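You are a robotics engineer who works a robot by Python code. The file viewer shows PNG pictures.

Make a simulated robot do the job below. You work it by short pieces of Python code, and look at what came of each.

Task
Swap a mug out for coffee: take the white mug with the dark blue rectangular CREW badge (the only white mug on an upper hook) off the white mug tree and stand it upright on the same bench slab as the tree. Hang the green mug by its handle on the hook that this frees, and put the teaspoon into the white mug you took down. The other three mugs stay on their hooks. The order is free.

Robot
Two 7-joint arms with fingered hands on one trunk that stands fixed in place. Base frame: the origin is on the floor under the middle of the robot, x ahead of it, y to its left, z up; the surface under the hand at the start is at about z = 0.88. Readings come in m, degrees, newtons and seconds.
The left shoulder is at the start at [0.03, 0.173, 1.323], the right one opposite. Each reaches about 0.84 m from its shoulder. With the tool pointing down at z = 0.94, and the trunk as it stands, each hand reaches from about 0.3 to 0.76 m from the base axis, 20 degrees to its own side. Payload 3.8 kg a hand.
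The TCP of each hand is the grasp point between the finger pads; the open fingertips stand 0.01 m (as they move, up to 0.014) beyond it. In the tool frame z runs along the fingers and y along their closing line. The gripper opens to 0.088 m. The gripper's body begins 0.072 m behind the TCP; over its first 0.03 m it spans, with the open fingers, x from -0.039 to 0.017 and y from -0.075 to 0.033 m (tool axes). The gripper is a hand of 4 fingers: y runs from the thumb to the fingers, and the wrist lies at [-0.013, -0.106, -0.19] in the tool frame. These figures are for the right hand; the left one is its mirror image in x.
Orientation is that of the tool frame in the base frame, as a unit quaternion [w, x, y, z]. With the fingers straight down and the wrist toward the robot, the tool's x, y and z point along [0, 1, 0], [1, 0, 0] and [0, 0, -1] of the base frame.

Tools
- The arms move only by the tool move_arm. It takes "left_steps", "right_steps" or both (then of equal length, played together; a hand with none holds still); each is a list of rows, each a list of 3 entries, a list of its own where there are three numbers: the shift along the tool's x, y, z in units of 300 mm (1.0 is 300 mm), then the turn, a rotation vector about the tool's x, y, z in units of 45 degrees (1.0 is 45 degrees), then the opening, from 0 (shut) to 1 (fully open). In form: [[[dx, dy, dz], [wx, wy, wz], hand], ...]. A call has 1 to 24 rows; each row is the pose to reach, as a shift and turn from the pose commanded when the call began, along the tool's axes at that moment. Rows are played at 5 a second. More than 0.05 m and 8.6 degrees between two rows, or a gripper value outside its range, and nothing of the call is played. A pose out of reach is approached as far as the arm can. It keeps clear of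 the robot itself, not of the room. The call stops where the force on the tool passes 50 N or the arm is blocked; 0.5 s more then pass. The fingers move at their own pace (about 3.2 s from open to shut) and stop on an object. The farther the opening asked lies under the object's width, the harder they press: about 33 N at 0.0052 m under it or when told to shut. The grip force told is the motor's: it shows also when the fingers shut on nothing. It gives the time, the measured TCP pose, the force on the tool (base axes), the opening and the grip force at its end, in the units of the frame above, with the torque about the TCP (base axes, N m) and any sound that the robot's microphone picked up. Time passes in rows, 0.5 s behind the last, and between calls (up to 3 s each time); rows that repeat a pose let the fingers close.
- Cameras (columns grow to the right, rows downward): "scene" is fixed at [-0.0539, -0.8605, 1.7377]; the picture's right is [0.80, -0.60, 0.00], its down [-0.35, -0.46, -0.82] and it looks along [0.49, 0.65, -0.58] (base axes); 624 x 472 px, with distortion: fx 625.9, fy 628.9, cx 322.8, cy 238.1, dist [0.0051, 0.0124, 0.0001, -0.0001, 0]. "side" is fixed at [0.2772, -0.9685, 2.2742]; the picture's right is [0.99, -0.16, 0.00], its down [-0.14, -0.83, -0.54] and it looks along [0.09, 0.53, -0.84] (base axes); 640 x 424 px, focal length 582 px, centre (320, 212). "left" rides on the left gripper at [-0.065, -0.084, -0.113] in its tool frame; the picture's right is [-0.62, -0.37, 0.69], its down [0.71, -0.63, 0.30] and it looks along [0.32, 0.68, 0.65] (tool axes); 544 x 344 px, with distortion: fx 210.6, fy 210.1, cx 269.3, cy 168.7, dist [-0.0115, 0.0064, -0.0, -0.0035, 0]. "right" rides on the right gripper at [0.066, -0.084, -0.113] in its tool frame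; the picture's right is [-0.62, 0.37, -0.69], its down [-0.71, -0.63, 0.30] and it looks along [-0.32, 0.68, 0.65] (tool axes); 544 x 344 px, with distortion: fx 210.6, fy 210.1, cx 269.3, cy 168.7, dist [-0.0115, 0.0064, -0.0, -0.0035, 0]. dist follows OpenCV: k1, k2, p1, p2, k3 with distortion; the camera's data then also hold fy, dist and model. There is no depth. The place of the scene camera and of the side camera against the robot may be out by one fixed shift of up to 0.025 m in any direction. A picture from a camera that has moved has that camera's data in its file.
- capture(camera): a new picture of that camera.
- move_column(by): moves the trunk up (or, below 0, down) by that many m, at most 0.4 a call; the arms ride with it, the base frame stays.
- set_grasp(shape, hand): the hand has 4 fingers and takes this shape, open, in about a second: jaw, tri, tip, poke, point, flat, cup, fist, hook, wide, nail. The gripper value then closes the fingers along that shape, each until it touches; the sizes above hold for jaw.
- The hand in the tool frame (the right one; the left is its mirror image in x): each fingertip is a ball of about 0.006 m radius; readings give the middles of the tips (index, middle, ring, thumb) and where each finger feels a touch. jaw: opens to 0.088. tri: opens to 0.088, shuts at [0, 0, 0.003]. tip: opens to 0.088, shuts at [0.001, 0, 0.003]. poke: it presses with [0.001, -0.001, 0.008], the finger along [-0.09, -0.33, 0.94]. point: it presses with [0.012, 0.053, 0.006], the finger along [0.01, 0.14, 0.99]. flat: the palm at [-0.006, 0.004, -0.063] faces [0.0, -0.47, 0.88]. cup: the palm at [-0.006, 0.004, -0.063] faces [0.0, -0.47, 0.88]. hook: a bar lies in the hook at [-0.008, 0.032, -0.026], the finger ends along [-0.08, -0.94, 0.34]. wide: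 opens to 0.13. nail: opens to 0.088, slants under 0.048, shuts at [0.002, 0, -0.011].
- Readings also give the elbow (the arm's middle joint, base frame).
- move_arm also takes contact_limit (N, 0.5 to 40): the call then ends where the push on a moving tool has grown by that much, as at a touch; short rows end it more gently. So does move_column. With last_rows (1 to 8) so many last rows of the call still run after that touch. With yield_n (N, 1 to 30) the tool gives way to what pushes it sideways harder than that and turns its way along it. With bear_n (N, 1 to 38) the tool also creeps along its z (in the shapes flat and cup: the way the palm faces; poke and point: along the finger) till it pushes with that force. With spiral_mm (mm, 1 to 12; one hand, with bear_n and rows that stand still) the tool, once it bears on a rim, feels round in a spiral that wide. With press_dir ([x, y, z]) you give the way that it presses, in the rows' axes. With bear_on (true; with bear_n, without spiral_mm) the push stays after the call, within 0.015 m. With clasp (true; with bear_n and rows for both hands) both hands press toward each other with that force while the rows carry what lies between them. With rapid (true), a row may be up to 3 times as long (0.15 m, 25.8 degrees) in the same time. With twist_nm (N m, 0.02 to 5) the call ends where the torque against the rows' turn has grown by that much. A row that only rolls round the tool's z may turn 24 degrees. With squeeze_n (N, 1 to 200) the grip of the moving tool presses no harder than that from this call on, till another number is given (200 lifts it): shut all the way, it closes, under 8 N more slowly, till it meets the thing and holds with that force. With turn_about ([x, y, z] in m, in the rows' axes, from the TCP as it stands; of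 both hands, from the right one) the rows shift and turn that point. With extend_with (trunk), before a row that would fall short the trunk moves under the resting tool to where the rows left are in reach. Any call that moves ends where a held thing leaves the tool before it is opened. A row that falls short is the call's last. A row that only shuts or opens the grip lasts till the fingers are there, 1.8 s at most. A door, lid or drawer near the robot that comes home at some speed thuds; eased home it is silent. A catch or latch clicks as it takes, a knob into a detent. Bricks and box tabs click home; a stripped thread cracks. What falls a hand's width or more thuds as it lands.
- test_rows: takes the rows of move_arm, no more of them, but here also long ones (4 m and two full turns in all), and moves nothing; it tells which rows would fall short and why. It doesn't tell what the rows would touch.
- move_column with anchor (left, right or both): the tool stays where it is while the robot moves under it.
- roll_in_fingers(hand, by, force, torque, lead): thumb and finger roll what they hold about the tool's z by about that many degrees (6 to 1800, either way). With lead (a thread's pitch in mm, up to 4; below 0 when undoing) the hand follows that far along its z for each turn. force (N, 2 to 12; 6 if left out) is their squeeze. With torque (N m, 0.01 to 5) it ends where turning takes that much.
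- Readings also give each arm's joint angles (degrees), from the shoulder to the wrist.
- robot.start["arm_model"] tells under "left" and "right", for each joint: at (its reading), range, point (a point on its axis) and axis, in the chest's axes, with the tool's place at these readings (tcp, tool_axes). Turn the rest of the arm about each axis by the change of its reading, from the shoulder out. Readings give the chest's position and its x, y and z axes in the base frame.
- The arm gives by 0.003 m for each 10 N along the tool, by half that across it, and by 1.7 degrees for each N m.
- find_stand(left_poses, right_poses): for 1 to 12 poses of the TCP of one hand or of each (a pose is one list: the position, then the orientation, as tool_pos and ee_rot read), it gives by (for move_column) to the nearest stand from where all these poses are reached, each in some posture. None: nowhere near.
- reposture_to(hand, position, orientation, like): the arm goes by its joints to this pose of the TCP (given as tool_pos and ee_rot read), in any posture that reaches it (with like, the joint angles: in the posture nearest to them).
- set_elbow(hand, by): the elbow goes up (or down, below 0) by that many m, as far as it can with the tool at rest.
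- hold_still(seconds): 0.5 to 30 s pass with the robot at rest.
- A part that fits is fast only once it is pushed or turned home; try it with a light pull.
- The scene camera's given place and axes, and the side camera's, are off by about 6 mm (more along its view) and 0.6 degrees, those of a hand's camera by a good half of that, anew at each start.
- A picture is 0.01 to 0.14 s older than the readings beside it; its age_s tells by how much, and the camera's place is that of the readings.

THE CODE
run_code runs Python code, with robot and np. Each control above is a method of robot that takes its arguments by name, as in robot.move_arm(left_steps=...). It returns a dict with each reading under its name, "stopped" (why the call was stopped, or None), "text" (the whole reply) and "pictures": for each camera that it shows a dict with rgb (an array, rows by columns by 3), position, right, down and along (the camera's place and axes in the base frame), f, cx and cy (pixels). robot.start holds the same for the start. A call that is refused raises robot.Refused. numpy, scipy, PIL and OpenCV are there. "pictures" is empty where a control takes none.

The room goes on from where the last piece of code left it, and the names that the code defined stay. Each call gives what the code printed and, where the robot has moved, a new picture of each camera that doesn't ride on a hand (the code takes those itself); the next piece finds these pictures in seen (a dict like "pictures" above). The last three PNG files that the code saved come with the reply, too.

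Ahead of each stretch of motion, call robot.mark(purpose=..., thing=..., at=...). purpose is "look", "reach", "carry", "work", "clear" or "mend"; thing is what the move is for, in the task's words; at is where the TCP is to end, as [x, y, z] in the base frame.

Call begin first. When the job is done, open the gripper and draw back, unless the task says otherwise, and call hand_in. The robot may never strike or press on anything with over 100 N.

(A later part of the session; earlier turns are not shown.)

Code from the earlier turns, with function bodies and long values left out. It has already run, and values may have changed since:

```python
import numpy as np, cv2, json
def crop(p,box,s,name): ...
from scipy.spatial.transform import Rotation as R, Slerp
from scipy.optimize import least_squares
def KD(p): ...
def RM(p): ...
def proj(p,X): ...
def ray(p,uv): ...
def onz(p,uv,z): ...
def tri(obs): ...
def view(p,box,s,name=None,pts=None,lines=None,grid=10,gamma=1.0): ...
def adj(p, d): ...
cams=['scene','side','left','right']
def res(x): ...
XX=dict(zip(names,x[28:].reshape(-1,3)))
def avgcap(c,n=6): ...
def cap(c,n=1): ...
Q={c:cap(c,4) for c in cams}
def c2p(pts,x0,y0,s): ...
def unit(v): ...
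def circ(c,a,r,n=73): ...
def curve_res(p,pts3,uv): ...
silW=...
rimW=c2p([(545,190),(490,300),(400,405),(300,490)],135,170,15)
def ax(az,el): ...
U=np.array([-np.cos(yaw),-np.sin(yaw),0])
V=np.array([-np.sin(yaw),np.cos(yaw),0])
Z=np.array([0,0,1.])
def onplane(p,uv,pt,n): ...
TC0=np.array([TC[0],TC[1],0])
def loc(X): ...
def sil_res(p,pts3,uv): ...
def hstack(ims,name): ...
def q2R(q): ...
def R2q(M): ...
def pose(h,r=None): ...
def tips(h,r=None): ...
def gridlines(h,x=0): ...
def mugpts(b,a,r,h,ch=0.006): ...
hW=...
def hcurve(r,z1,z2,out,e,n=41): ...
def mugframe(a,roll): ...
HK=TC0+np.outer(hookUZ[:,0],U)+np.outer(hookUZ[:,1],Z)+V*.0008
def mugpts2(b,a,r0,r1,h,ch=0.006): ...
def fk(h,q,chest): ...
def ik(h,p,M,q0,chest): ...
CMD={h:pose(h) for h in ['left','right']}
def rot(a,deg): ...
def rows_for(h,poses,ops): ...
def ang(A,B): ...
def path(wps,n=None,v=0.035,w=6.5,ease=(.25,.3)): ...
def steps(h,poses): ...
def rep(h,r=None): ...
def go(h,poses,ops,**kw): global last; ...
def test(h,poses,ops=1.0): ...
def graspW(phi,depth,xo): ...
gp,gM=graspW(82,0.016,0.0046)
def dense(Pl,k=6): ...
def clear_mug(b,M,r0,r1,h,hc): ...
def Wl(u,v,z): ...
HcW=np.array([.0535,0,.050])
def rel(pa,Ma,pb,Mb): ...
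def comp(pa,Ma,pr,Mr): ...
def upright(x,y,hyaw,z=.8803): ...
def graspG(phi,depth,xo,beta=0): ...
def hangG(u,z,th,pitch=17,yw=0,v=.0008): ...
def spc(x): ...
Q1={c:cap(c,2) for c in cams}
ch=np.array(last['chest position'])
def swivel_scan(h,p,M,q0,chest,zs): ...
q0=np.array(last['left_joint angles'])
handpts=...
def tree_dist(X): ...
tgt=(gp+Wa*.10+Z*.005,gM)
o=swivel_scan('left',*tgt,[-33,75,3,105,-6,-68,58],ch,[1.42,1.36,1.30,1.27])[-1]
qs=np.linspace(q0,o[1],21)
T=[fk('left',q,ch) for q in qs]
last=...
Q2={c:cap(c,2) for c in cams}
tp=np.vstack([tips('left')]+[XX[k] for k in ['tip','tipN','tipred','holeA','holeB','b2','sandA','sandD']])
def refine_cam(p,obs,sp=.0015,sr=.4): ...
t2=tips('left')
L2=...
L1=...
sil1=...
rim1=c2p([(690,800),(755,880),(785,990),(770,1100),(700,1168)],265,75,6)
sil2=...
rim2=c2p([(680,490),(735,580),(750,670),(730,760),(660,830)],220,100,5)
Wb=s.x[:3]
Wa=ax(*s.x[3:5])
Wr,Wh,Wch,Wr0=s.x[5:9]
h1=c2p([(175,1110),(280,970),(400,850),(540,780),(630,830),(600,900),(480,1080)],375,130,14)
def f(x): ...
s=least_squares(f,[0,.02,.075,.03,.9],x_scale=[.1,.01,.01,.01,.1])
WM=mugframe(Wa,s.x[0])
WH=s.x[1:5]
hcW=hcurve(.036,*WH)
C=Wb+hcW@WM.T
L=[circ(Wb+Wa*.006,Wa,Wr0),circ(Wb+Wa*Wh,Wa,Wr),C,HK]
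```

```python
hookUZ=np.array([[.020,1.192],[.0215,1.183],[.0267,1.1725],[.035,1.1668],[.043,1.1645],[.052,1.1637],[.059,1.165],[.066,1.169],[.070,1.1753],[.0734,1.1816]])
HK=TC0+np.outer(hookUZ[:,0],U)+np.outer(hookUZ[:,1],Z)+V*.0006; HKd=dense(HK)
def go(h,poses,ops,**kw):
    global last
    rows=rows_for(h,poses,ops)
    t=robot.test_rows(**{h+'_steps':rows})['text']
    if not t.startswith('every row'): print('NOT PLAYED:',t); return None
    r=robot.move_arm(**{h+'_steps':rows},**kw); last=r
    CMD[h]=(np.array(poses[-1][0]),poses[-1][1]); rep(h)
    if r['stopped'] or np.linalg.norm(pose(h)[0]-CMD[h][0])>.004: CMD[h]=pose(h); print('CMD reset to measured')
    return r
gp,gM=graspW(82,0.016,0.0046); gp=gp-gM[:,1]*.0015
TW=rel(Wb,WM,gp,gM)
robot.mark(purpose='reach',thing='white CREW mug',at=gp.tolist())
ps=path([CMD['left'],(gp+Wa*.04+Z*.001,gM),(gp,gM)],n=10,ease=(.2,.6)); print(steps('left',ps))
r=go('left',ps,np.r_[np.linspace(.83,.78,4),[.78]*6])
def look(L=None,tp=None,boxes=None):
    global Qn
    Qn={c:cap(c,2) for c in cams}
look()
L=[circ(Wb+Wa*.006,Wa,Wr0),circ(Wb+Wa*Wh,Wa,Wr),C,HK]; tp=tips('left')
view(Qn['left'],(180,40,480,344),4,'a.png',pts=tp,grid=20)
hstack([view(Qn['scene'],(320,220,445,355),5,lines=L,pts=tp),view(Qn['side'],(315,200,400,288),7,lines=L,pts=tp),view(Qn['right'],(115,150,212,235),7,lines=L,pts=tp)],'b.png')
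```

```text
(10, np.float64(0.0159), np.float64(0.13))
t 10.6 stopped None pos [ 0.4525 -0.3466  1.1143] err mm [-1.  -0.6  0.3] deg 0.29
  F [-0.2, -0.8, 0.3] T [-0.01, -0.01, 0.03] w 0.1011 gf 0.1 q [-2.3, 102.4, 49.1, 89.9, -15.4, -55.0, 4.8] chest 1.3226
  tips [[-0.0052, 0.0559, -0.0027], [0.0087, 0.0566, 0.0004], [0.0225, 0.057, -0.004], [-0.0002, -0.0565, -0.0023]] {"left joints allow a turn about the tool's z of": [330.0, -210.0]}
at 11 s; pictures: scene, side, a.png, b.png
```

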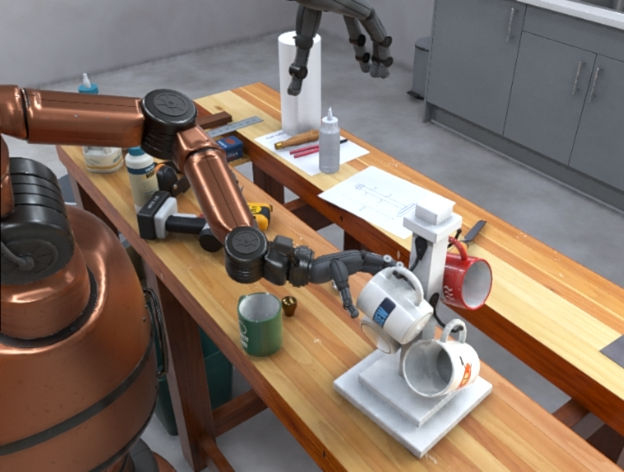

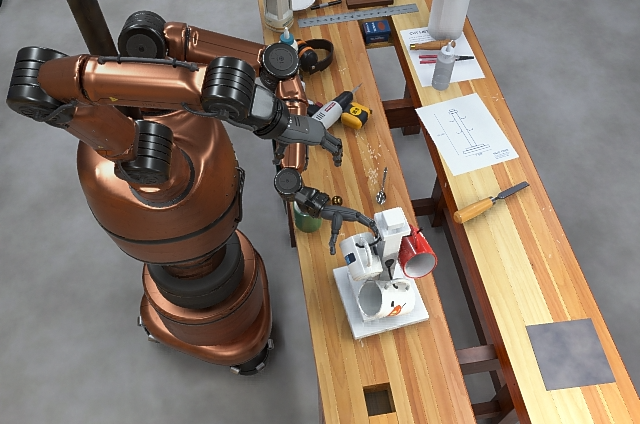

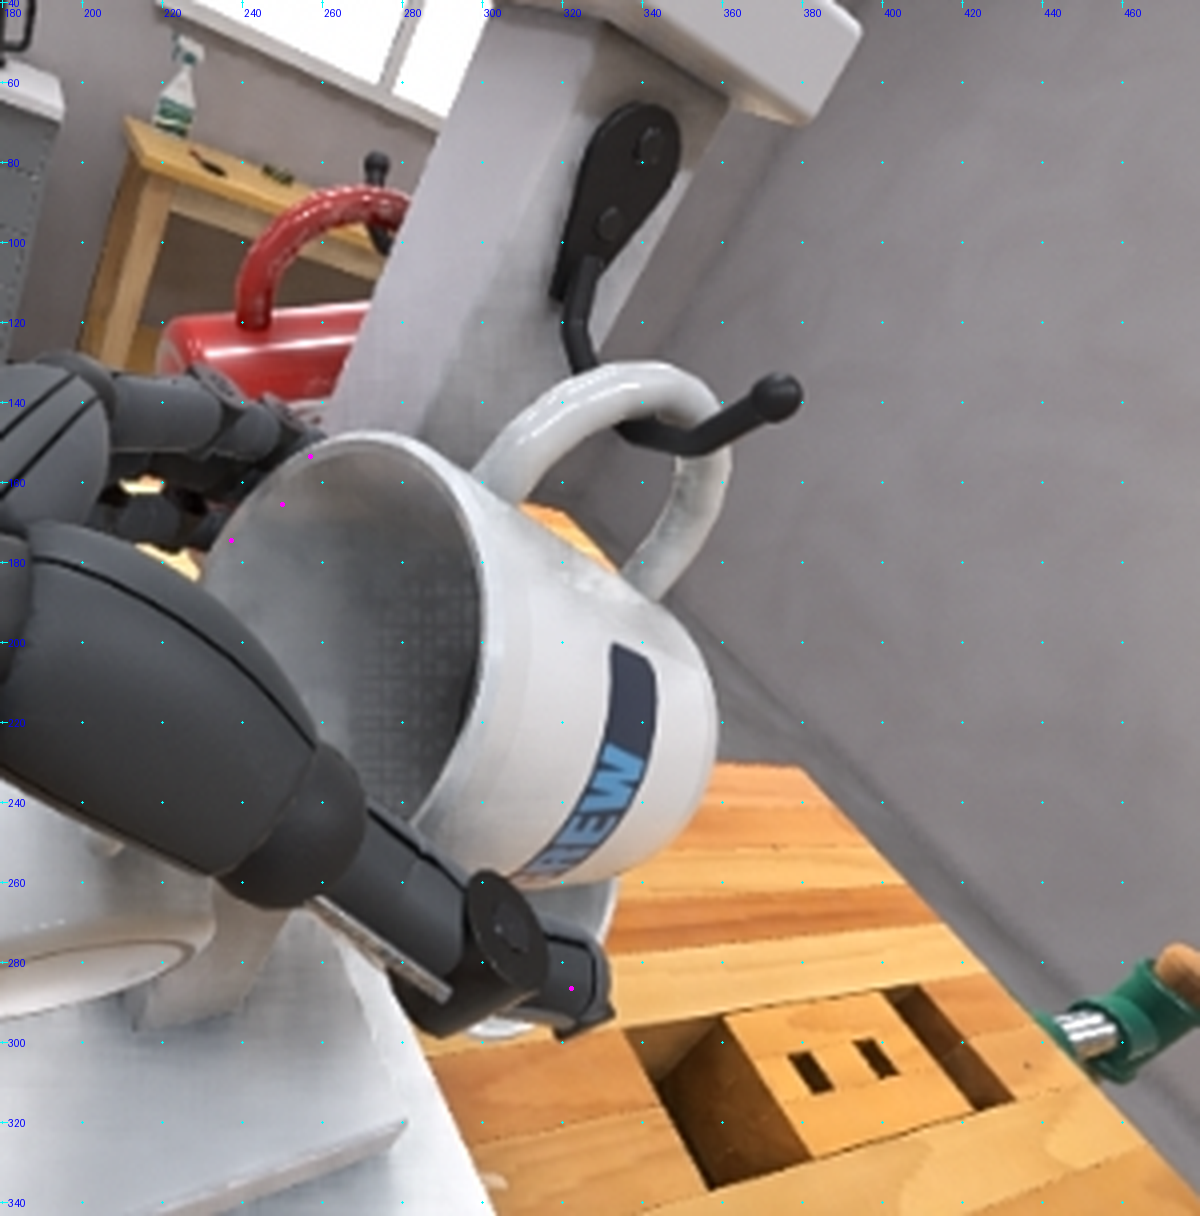

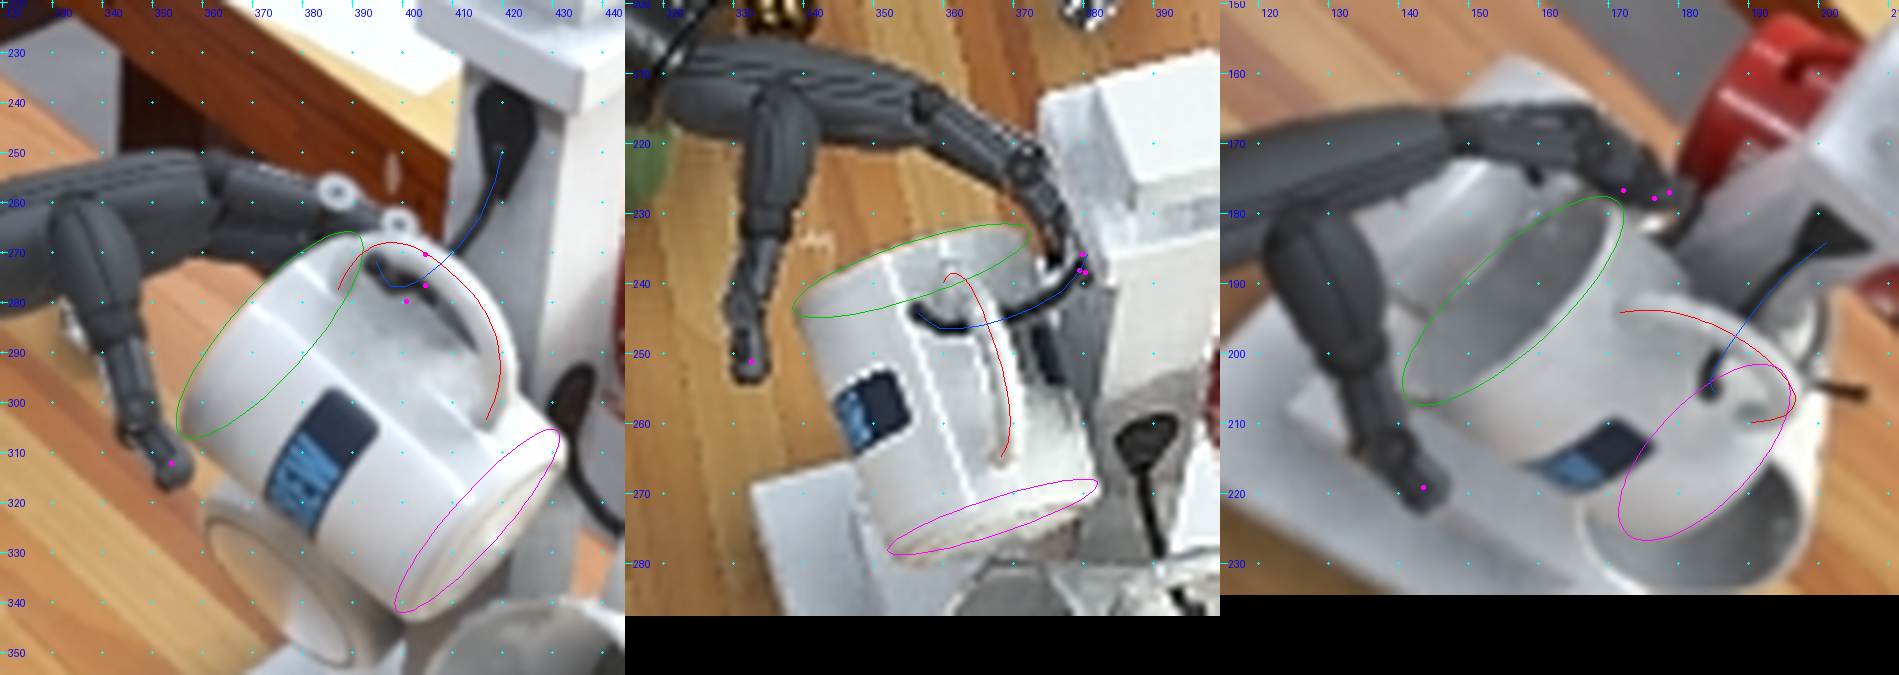

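```python
Qpre=Qn
gp=gp+gM[:,1]*.002
r=go('left',[(gp,gM)]*3,[.70,0,0],squeeze_n=25)
look(); tp=tips('left')
view(Qn['left'],(180,40,480,344),4,'a.png',pts=tp,grid=20,lines=L)
hstack([view(Qn['scene'],(320,220,445,355),5,lines=L,pts=tp),view(Qn['side'],(315,200,400,288),7,lines=L,pts=tp),view(Qn['right'],(115,150,212,235),7,lines=L,pts=tp)],'b.png')
```

```text
t 12.7 stopped None pos [ 0.4554 -0.3445  1.1146] err mm [-0.1  1.3  0.4] deg 0.32
  F [-0.9, 1.0, 0.1] T [-0.02, -0.06, -0.01] w 0.0815 gf 25.2 q [-2.2, 102.3, 49.0, 89.7, -15.6, -54.6, 5.0] chest 1.3226
  tips [[-0.004, 0.0398, 0.0043], [0.0099, 0.0391, 0.0042], [0.0227, 0.0374, 0.0013], [-0.001, -0.0463, 0.0017]] {'left_mean force': [-0.57, 0.33, -0.16], 'left_touch': [[-0.0044, 0.0346, -0.0158], [0.0099, 0.0359, 0.0036], [0.0213, 0.0335, 0.0006], [-0.0006, -0.0404, -0.0123]], 'right_mean force': [0.31, -0.36, 0.07], "left joints allow a turn about the tool's z of": [330.0, -210.0]}
at 13 s; pictures: scene, side, a.png, b.png
```

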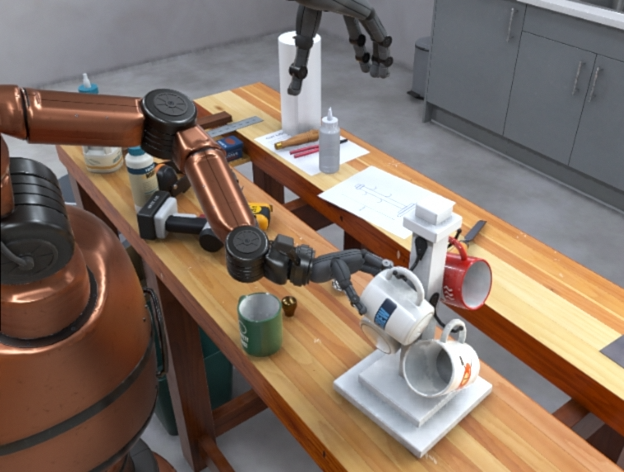

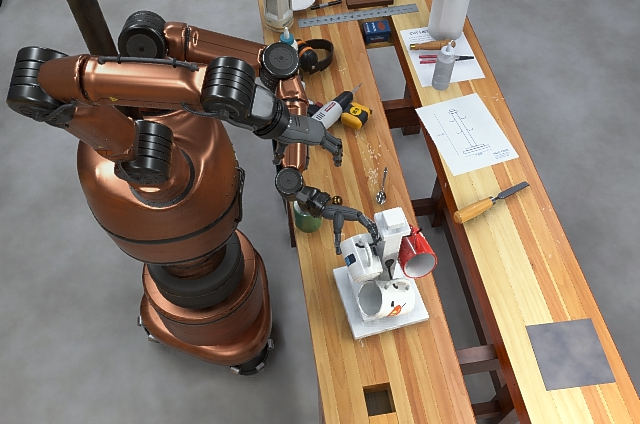

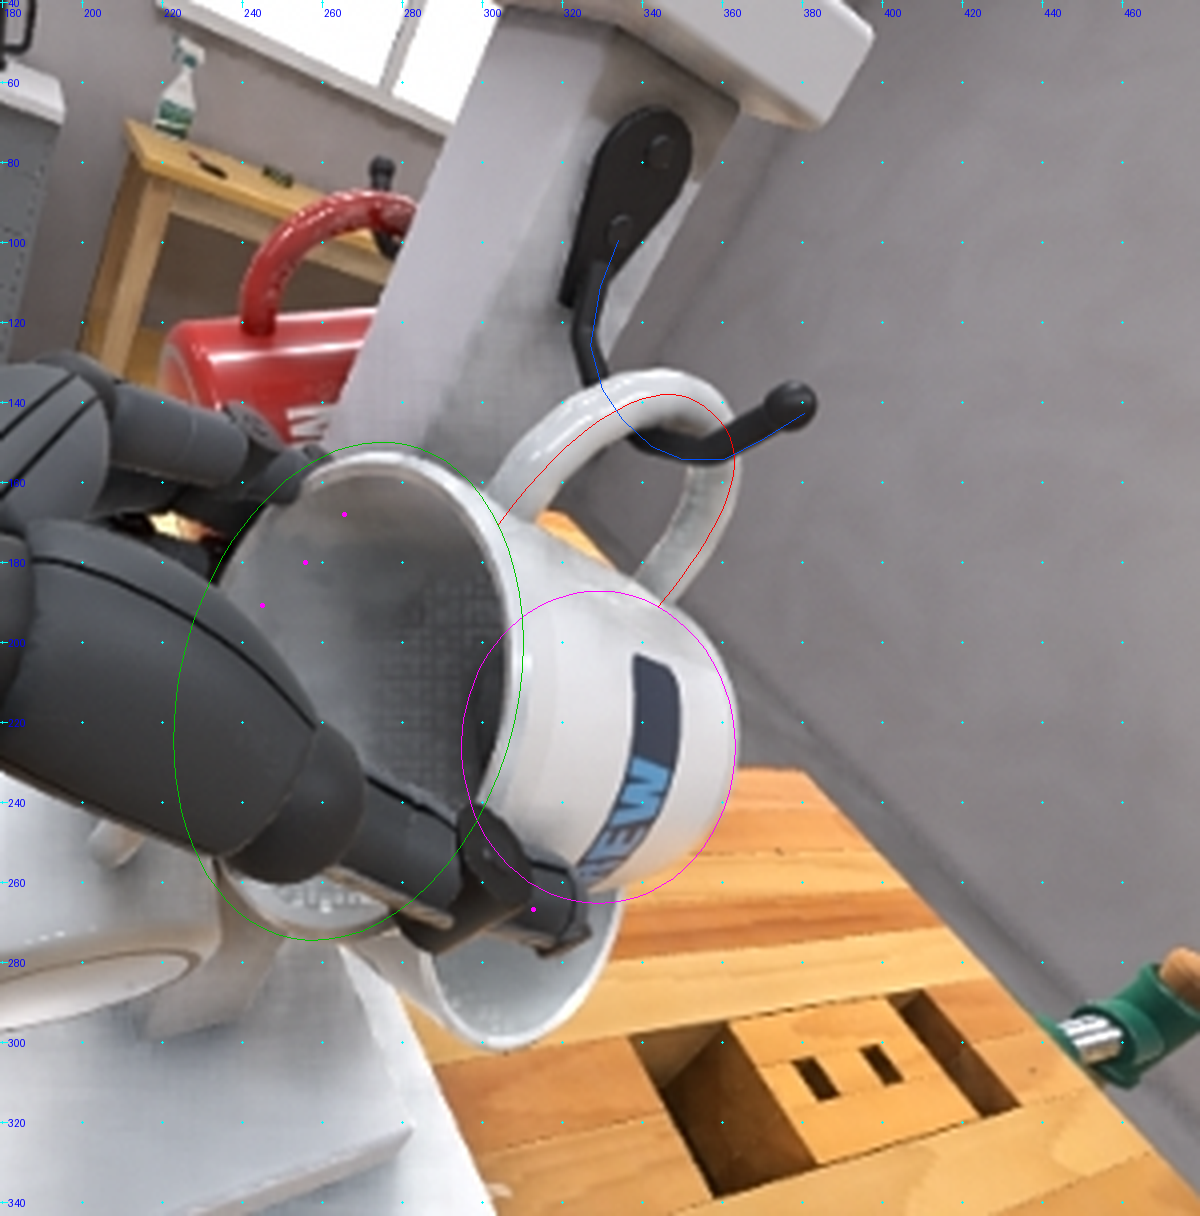

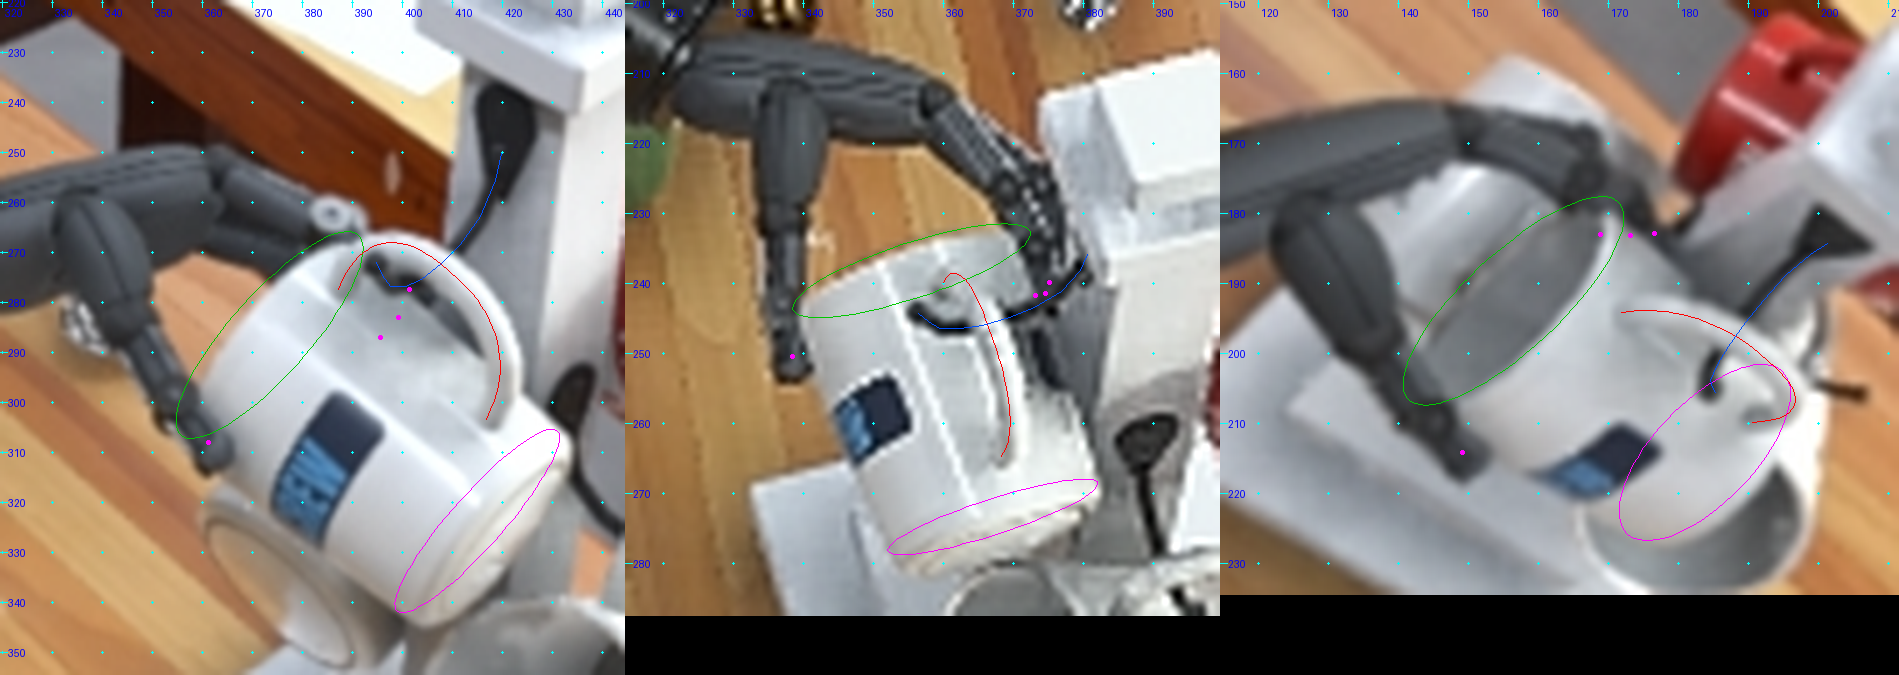

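```python
Qg=Qn
piv=Wl(.052,0,1.17); Rr=rot(-U,-2.3)
Wb2=piv+Rr@(Wb-piv); WM2=Rr@WM; print(loc(Wb),loc(Wb2))
TW=rel(Wb2,WM2,*CMD['left'])
off=[(.054,1.1635,6),(.060,1.166,16),(.067,1.1715,27),(.074,1.181,35),(.084,1.193,38),(.100,1.204,38)]
mp=[]
for u,z,th in off:
    M=rot(V,th)@WM2; mp.append((Wl(u,-.0005,z)-M@HcW,M))
offp=[comp(b,M,*TW) for b,M in mp]
pl=comp(*upright(.525,-.175,-125),*TW)
robot.mark(purpose='carry',thing='white CREW mug',at=pl[0].tolist())
ps=path([CMD['left']]+offp[:2],n=6); print(steps('left',ps))
r=go('left',ps,0,contact_limit=8)
def held(h,T): 
    p,M=pose(h); Mm=M@T[1].T; return p-Mm@T[0],Mm
def Wlines(b,M): return [circ(b+M[:,2]*.006,M[:,2],Wr0),circ(b+M[:,2]*Wh,M[:,2],Wr),b+hcW@M.T,HK]
look(); tp=tips('left'); L=Wlines(*held('left',TW))
view(Qn['left'],(180,40,480,344),4,'a.png',pts=tp,grid=20,lines=L)
hstack([view(Qn['scene'],(320,220,445,355),5,lines=L,pts=tp),view(Qn['side'],(315,200,400,288),7,lines=L,pts=tp),view(Qn['right'],(115,150,212,245),7,lines=L,pts=tp)],'b.png')
```

```text
[ 0.0542 -0.0358  1.0903] [ 0.0542 -0.039   1.0918]
(6, np.float64(0.0059), np.float64(3.49))
t 14.4 stopped None pos [ 0.4386 -0.3466  1.1279] err mm [ 1.1 -0.2  0.4] deg 0.08
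  F [0.8, 0.7, -3.0] T [0.12, -0.02, 0.02] w 0.0818 gf 25.4 q [-1.6, 98.9, 53.2, 95.0, 1.4, -51.7, 5.2] chest 1.3226
  tips [[-0.0051, 0.0393, 0.0041], [0.01, 0.0402, 0.0041], [0.0238, 0.0381, 0.0016], [-0.0002, -0.0453, 0.0017]] {'left_touch': [[-0.0047, 0.0345, -0.0133], [0.0102, 0.0375, 0.0044], [0.0222, 0.0349, 0.001], [-0.0001, -0.0401, -0.0115]], "left joints allow a turn about the tool's z of": [340.0, -200.0]}
at 14 s; pictures: scene, side, a.png, b.png
```

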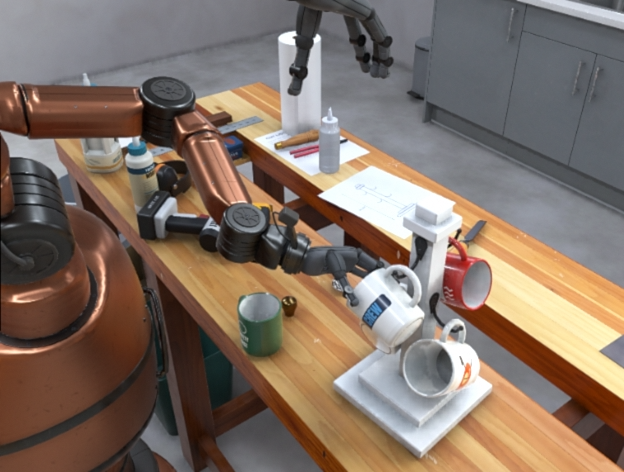

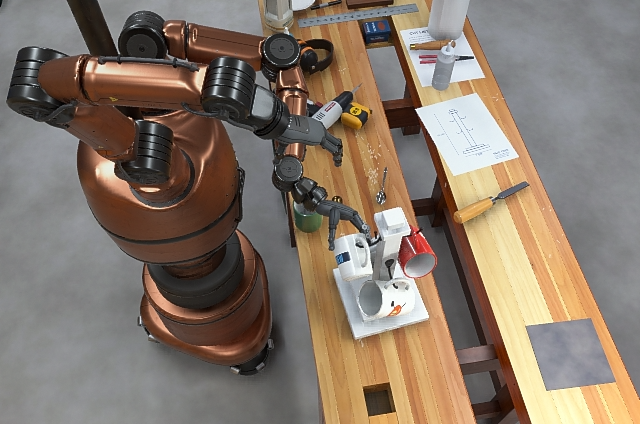

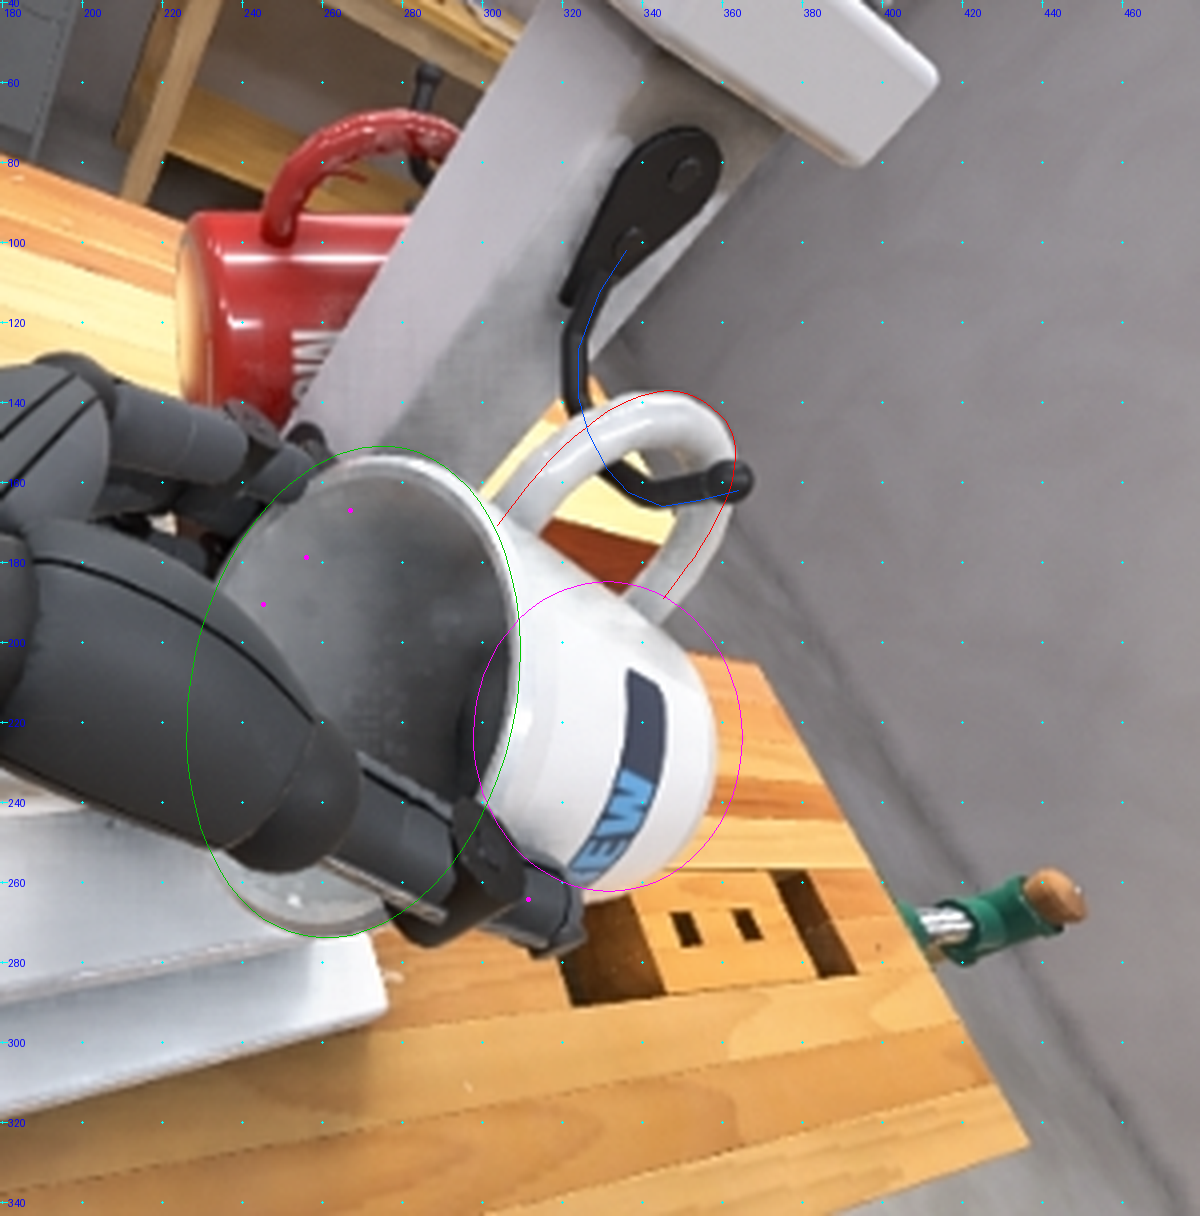

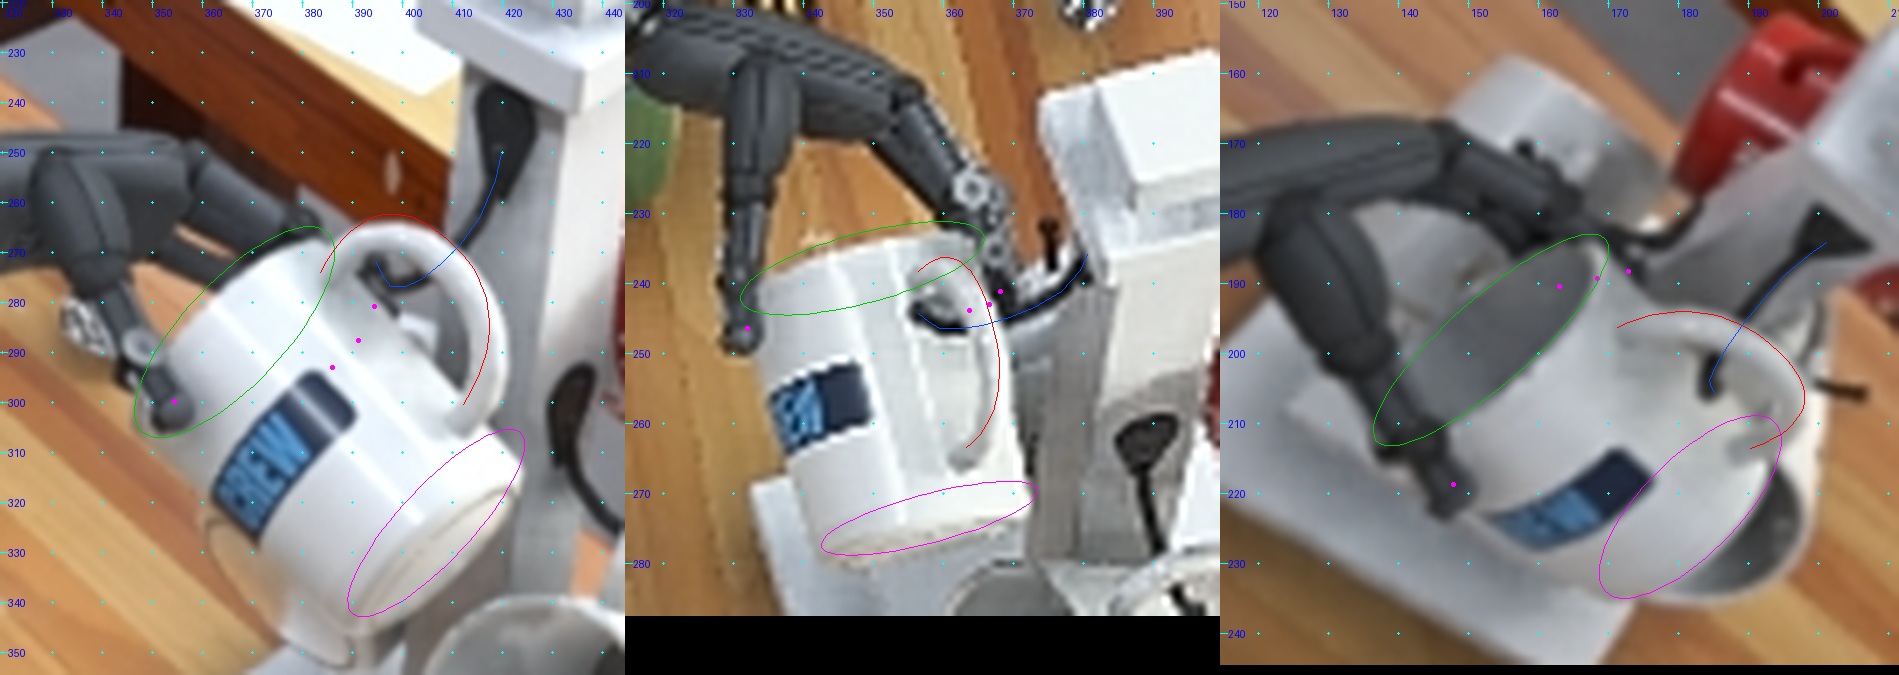

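```python
Qa=Qn; look()
r=robot.capture(camera='left'); print(r['time_s'] if 'time_s' in r else r['text'])
def track(a,b,pts):
    g=lambda p:cv2.cvtColor(p['rgb'],cv2.COLOR_RGB2GRAY)
    p0=np.array(pts,np.float32).reshape(-1,1,2); p1,st,_=cv2.calcOpticalFlowPyrLK(g(a),g(b),p0,None,winSize=(15,15),maxLevel=2); return (p1-p0).reshape(-1,2)
print(track(Qa['left'],Qn['left'],[(338,208),(338,240)]), track(Qg['left'],Qn['left'],[(340,204),(341,237)]))
view(Qn['scene'],(335,250,435,355),10,'a.png',gamma=1.5)
view(Qn['side'],(322,222,385,288),16,'b.png',gamma=1.5)
view(Qn['left'],(215,125,385,290),6,'c.png')
```

```text
taken
[[-0.0406 -0.0807]
 [ 0.0177  0.0164]] [[-1.6493  4.7049]
 [-3.678   2.9653]]
at 14 s; pictures: a.png, b.png, c.png
```

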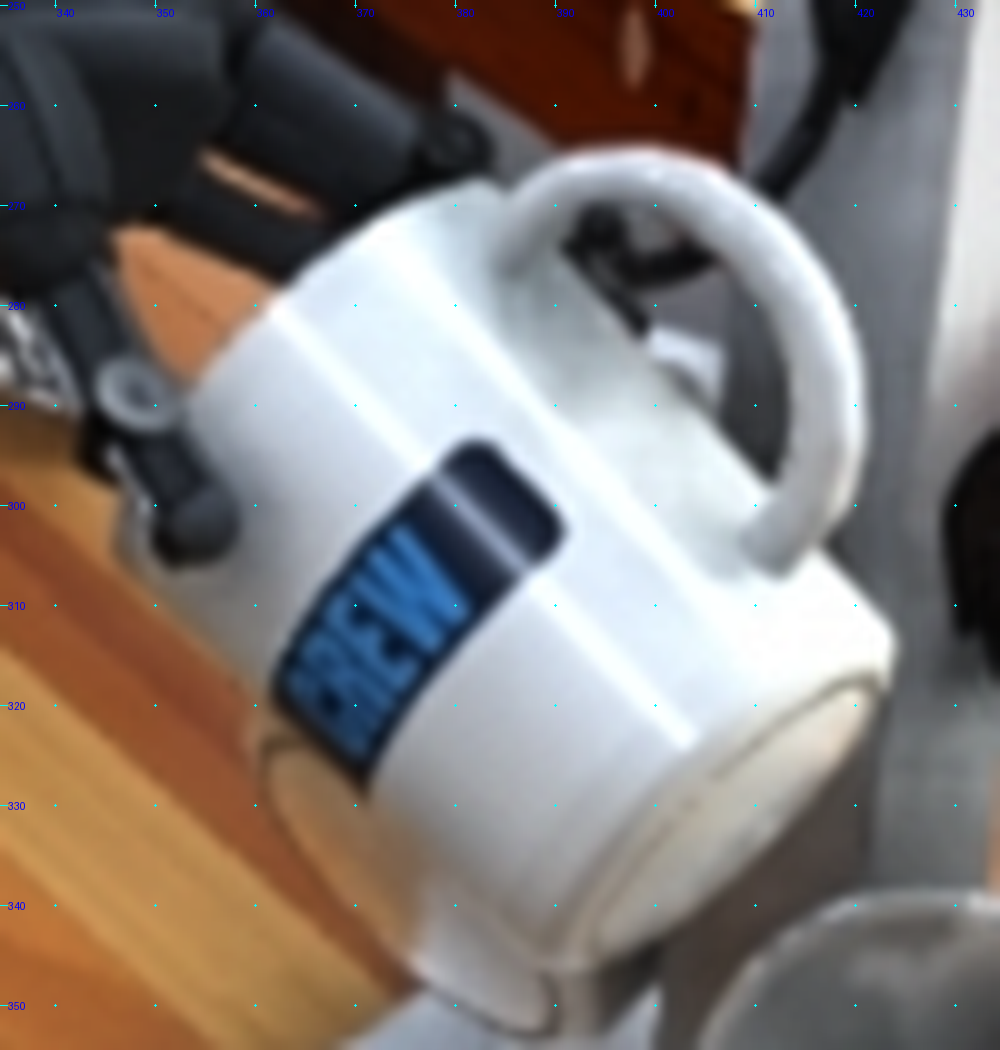

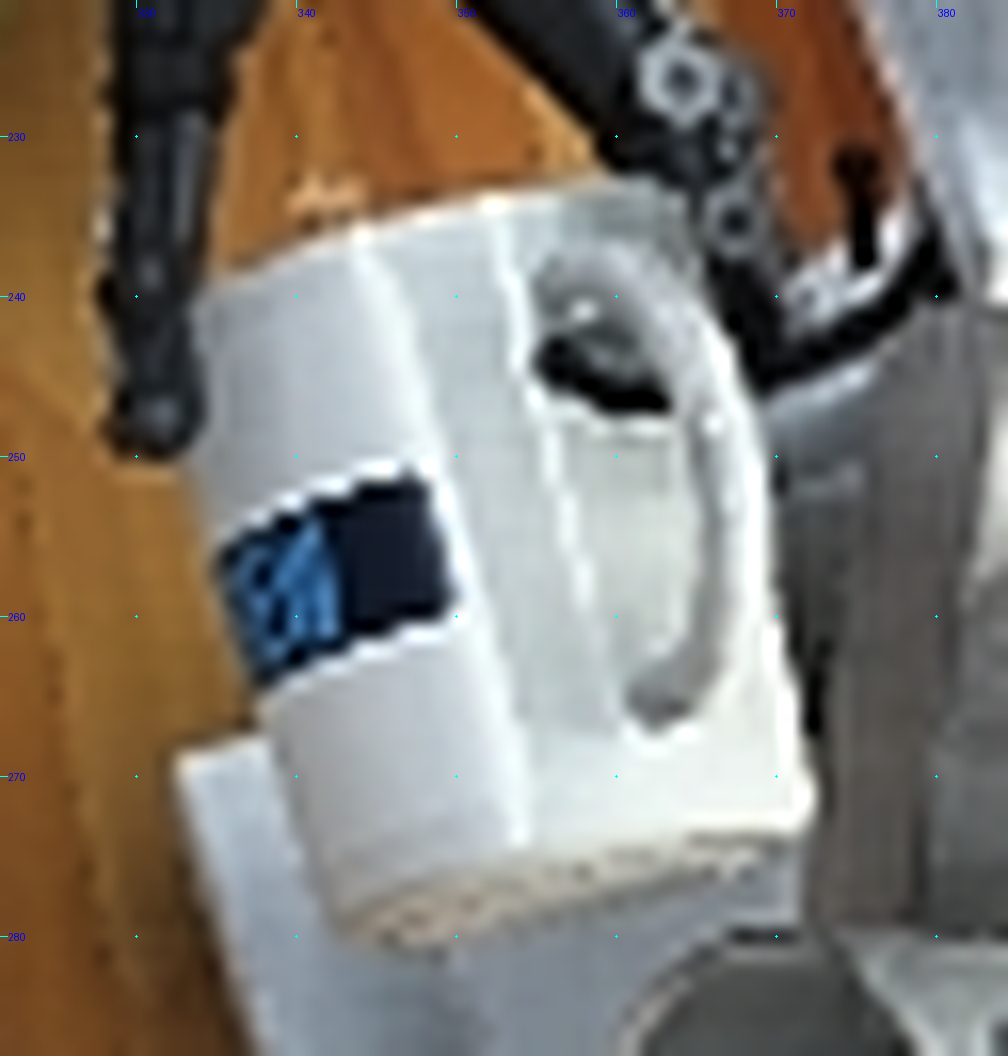

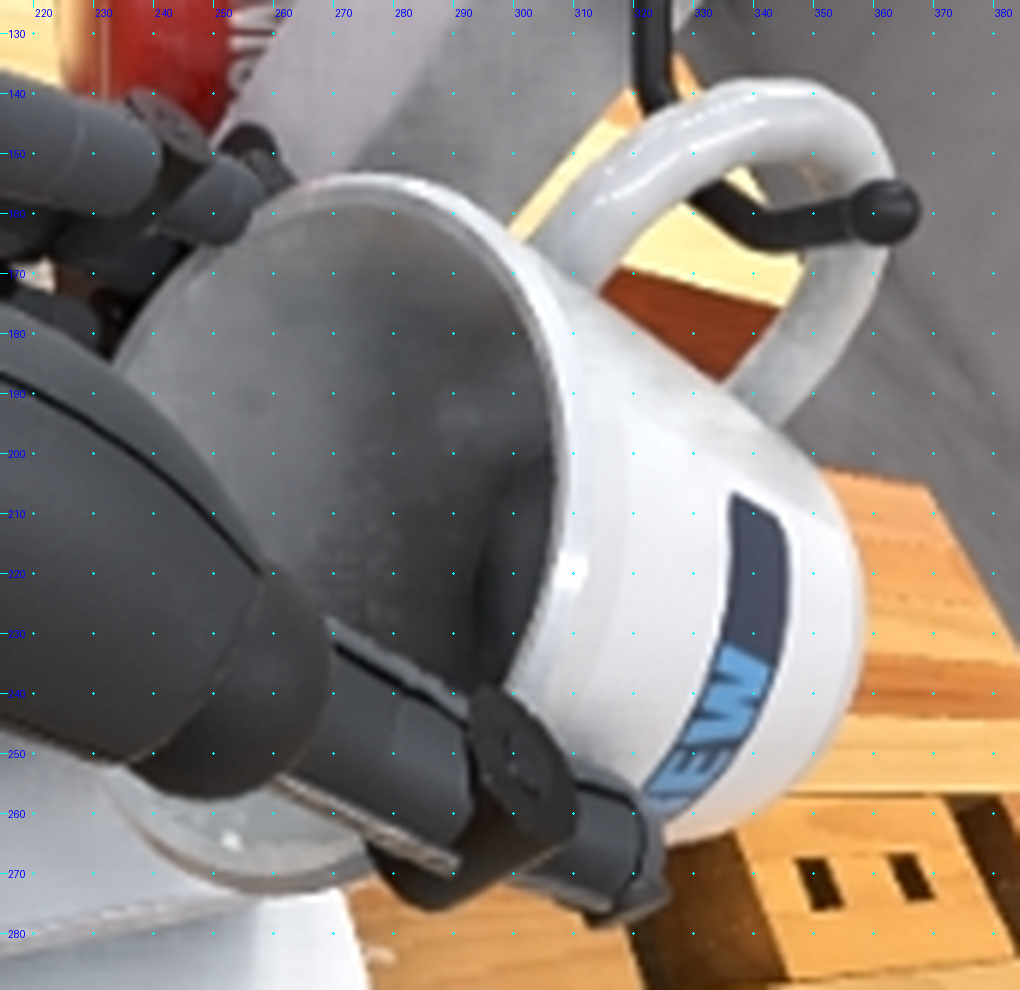

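```python
def fitpose(b0,M0,dims,hc,sil,han,rim={}):
    r0,r1,h,ch_=dims
    def T(x): return b0+x[:3],R.from_rotvec(x[3:]).as_matrix()@M0
    def f(x):
        b,M=T(x); m=mugpts2(b,M[:,2],r0,r1,h,ch_); r=[]
        for p,uv in sil: r+=sil_res(p,m,uv)
        for p,uv in han: r+=curve_res(p,b+hc@M.T,uv)
        for p,uv in rim: r+=curve_res(p,circ(b+M[:,2]*(h-.001),M[:,2],r1-.002),uv)
        return r+list(x[3:]*2)
    s=least_squares(f,np.zeros(6),x_scale=[.01]*3+[.1]*3,loss='soft_l1'); print(s.x[:3],np.degrees(s.x[3:]),np.round(s.fun,1)); return T(s.x)
sil=[(Qn['scene'],c2p([(115,540),(200,378),(300,272),(400,208),(480,180),(200,640),(760,470),(893,640),(550,968),(860,590)],335,250,10)),
(Qn['side'],c2p([(250,275),(350,228),(480,192),(620,178),(195,500),(255,700),(325,900),(420,952),(815,810),(795,700)],322,222,16)),
(Qn['left'],c2p([(130,330),(290,185),(380,172),(480,208),(650,330),(800,445),(865,610),(820,770),(720,840),(280,895),(160,845)],215,125,6))]
han=[(Qn['scene'],c2p([(515,245),(560,185),(640,170),(720,200),(790,290),(828,400),(810,510),(770,555)],335,250,10)),
(Qn['side'],c2p([(600,258),(680,325),(730,450),(738,560),(705,660),(660,700)],322,222,16)),
(Qn['left'],c2p([(570,260),(630,180),(760,115),(850,140),(850,290),(760,405)],215,125,6))]
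rim=[(Qn['left'],c2p([(520,275),(565,420),(560,580),(525,680)],215,125,6))]
b,M=fitpose(*held('left',TW),(Wr0,Wr,Wh,Wch),hcW,sil,han,rim)
TW=rel(b,M,*pose('left')); print(TW,'Hc',loc(b+M@HcW),'axis',M[:,2],clear_mug(b,M,Wr0,Wr,Wh,hcW))
mp=[]
for u,z,th in [(.067,1.1715,11),(.074,1.181,19),(.084,1.193,22),(.100,1.204,22)]:
    Mi=rot(V,th)@M; mp.append((Wl(u,-.0005,z)-Mi@HcW,Mi))
for bi,Mi in path([(b,M)]+mp,n=8): print(loc(bi+Mi@HcW),clear_mug(bi,Mi,Wr0,Wr,Wh,hcW))
offp=[comp(bi,Mi,*TW) for bi,Mi in mp]
for hy in [-125,-110,-95,-80]:
    pl=comp(*upright(.525,-.175,hy),*TW); print(hy,ang(offp[-1][1],pl[1]),pl[1][:,1])
```

```text
[-0.0006  0.0024 -0.0077] [ 4.9039  0.1281 -0.3403] [ 0.4 -0.5 -0.1 -0.6 -0.5  0.7 -0.5 -0.6  0.7 -0.7 -0.8 -0.1  0.1 -0.1  0.5  0.6  0.1  0.5 -0.3 -0.7  0.1  0.7  0.1 -0.2  0.8  0.9 -0.3  0.2 -0.2 -0.6 -2.
  0.2  0.8  0.6  0.8  1.9  0.9  0.7  0.7  0.8  0.6  0.2  0.3  0.3  0.2  0.1  2.1  0.3  0.1  0.1  1.2  0.2  0.5  0.5  0.6  0.2  0.  -0. ]
(array([ 0.0069, -0.0005,  0.0774]), array([[-0.9899,  0.1355,  0.0426],
       [ 0.1347,  0.9907, -0.0207],
       [-0.045 , -0.0148, -0.9989]])) Hc [ 0.0595 -0.0037  1.1618] axis [-0.0665  0.9517  0.2999] [ 7.8 13.9 18.5]
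[ 0.0603 -0.0031  1.1628] [ 8.6 13.4 20.5]
[ 0.0626 -0.0019  1.1657] [ 9.2 12.3 25.6]
[ 0.0656 -0.0009  1.1697] [ 9.4 11.  31.9]
[ 0.0686 -0.0003  1.1738] [ 9.5  9.8 38. ]
[ 0.0722 -0.0005  1.1788] [10.3  9.2 44.2]
[ 0.082  -0.0005  1.1911] [17.  11.6 56. ]
[ 0.0944 -0.0005  1.2008] [27.5 18.4 68.4]
[ 0.1    -0.0005  1.204 ] [32.3 22.5 73.8]
-125 100.93330896110945 [ 0.7338 -0.6792 -0.0148]
-110 92.24205159340298 [ 0.8846 -0.4661 -0.0148]
-95 84.8964106362576 [ 0.9751 -0.2213 -0.0148]
-80 79.2899421031869 [ 0.9991  0.0386 -0.0148]
at 14 s; pictures: none, as the robot has not moved
```

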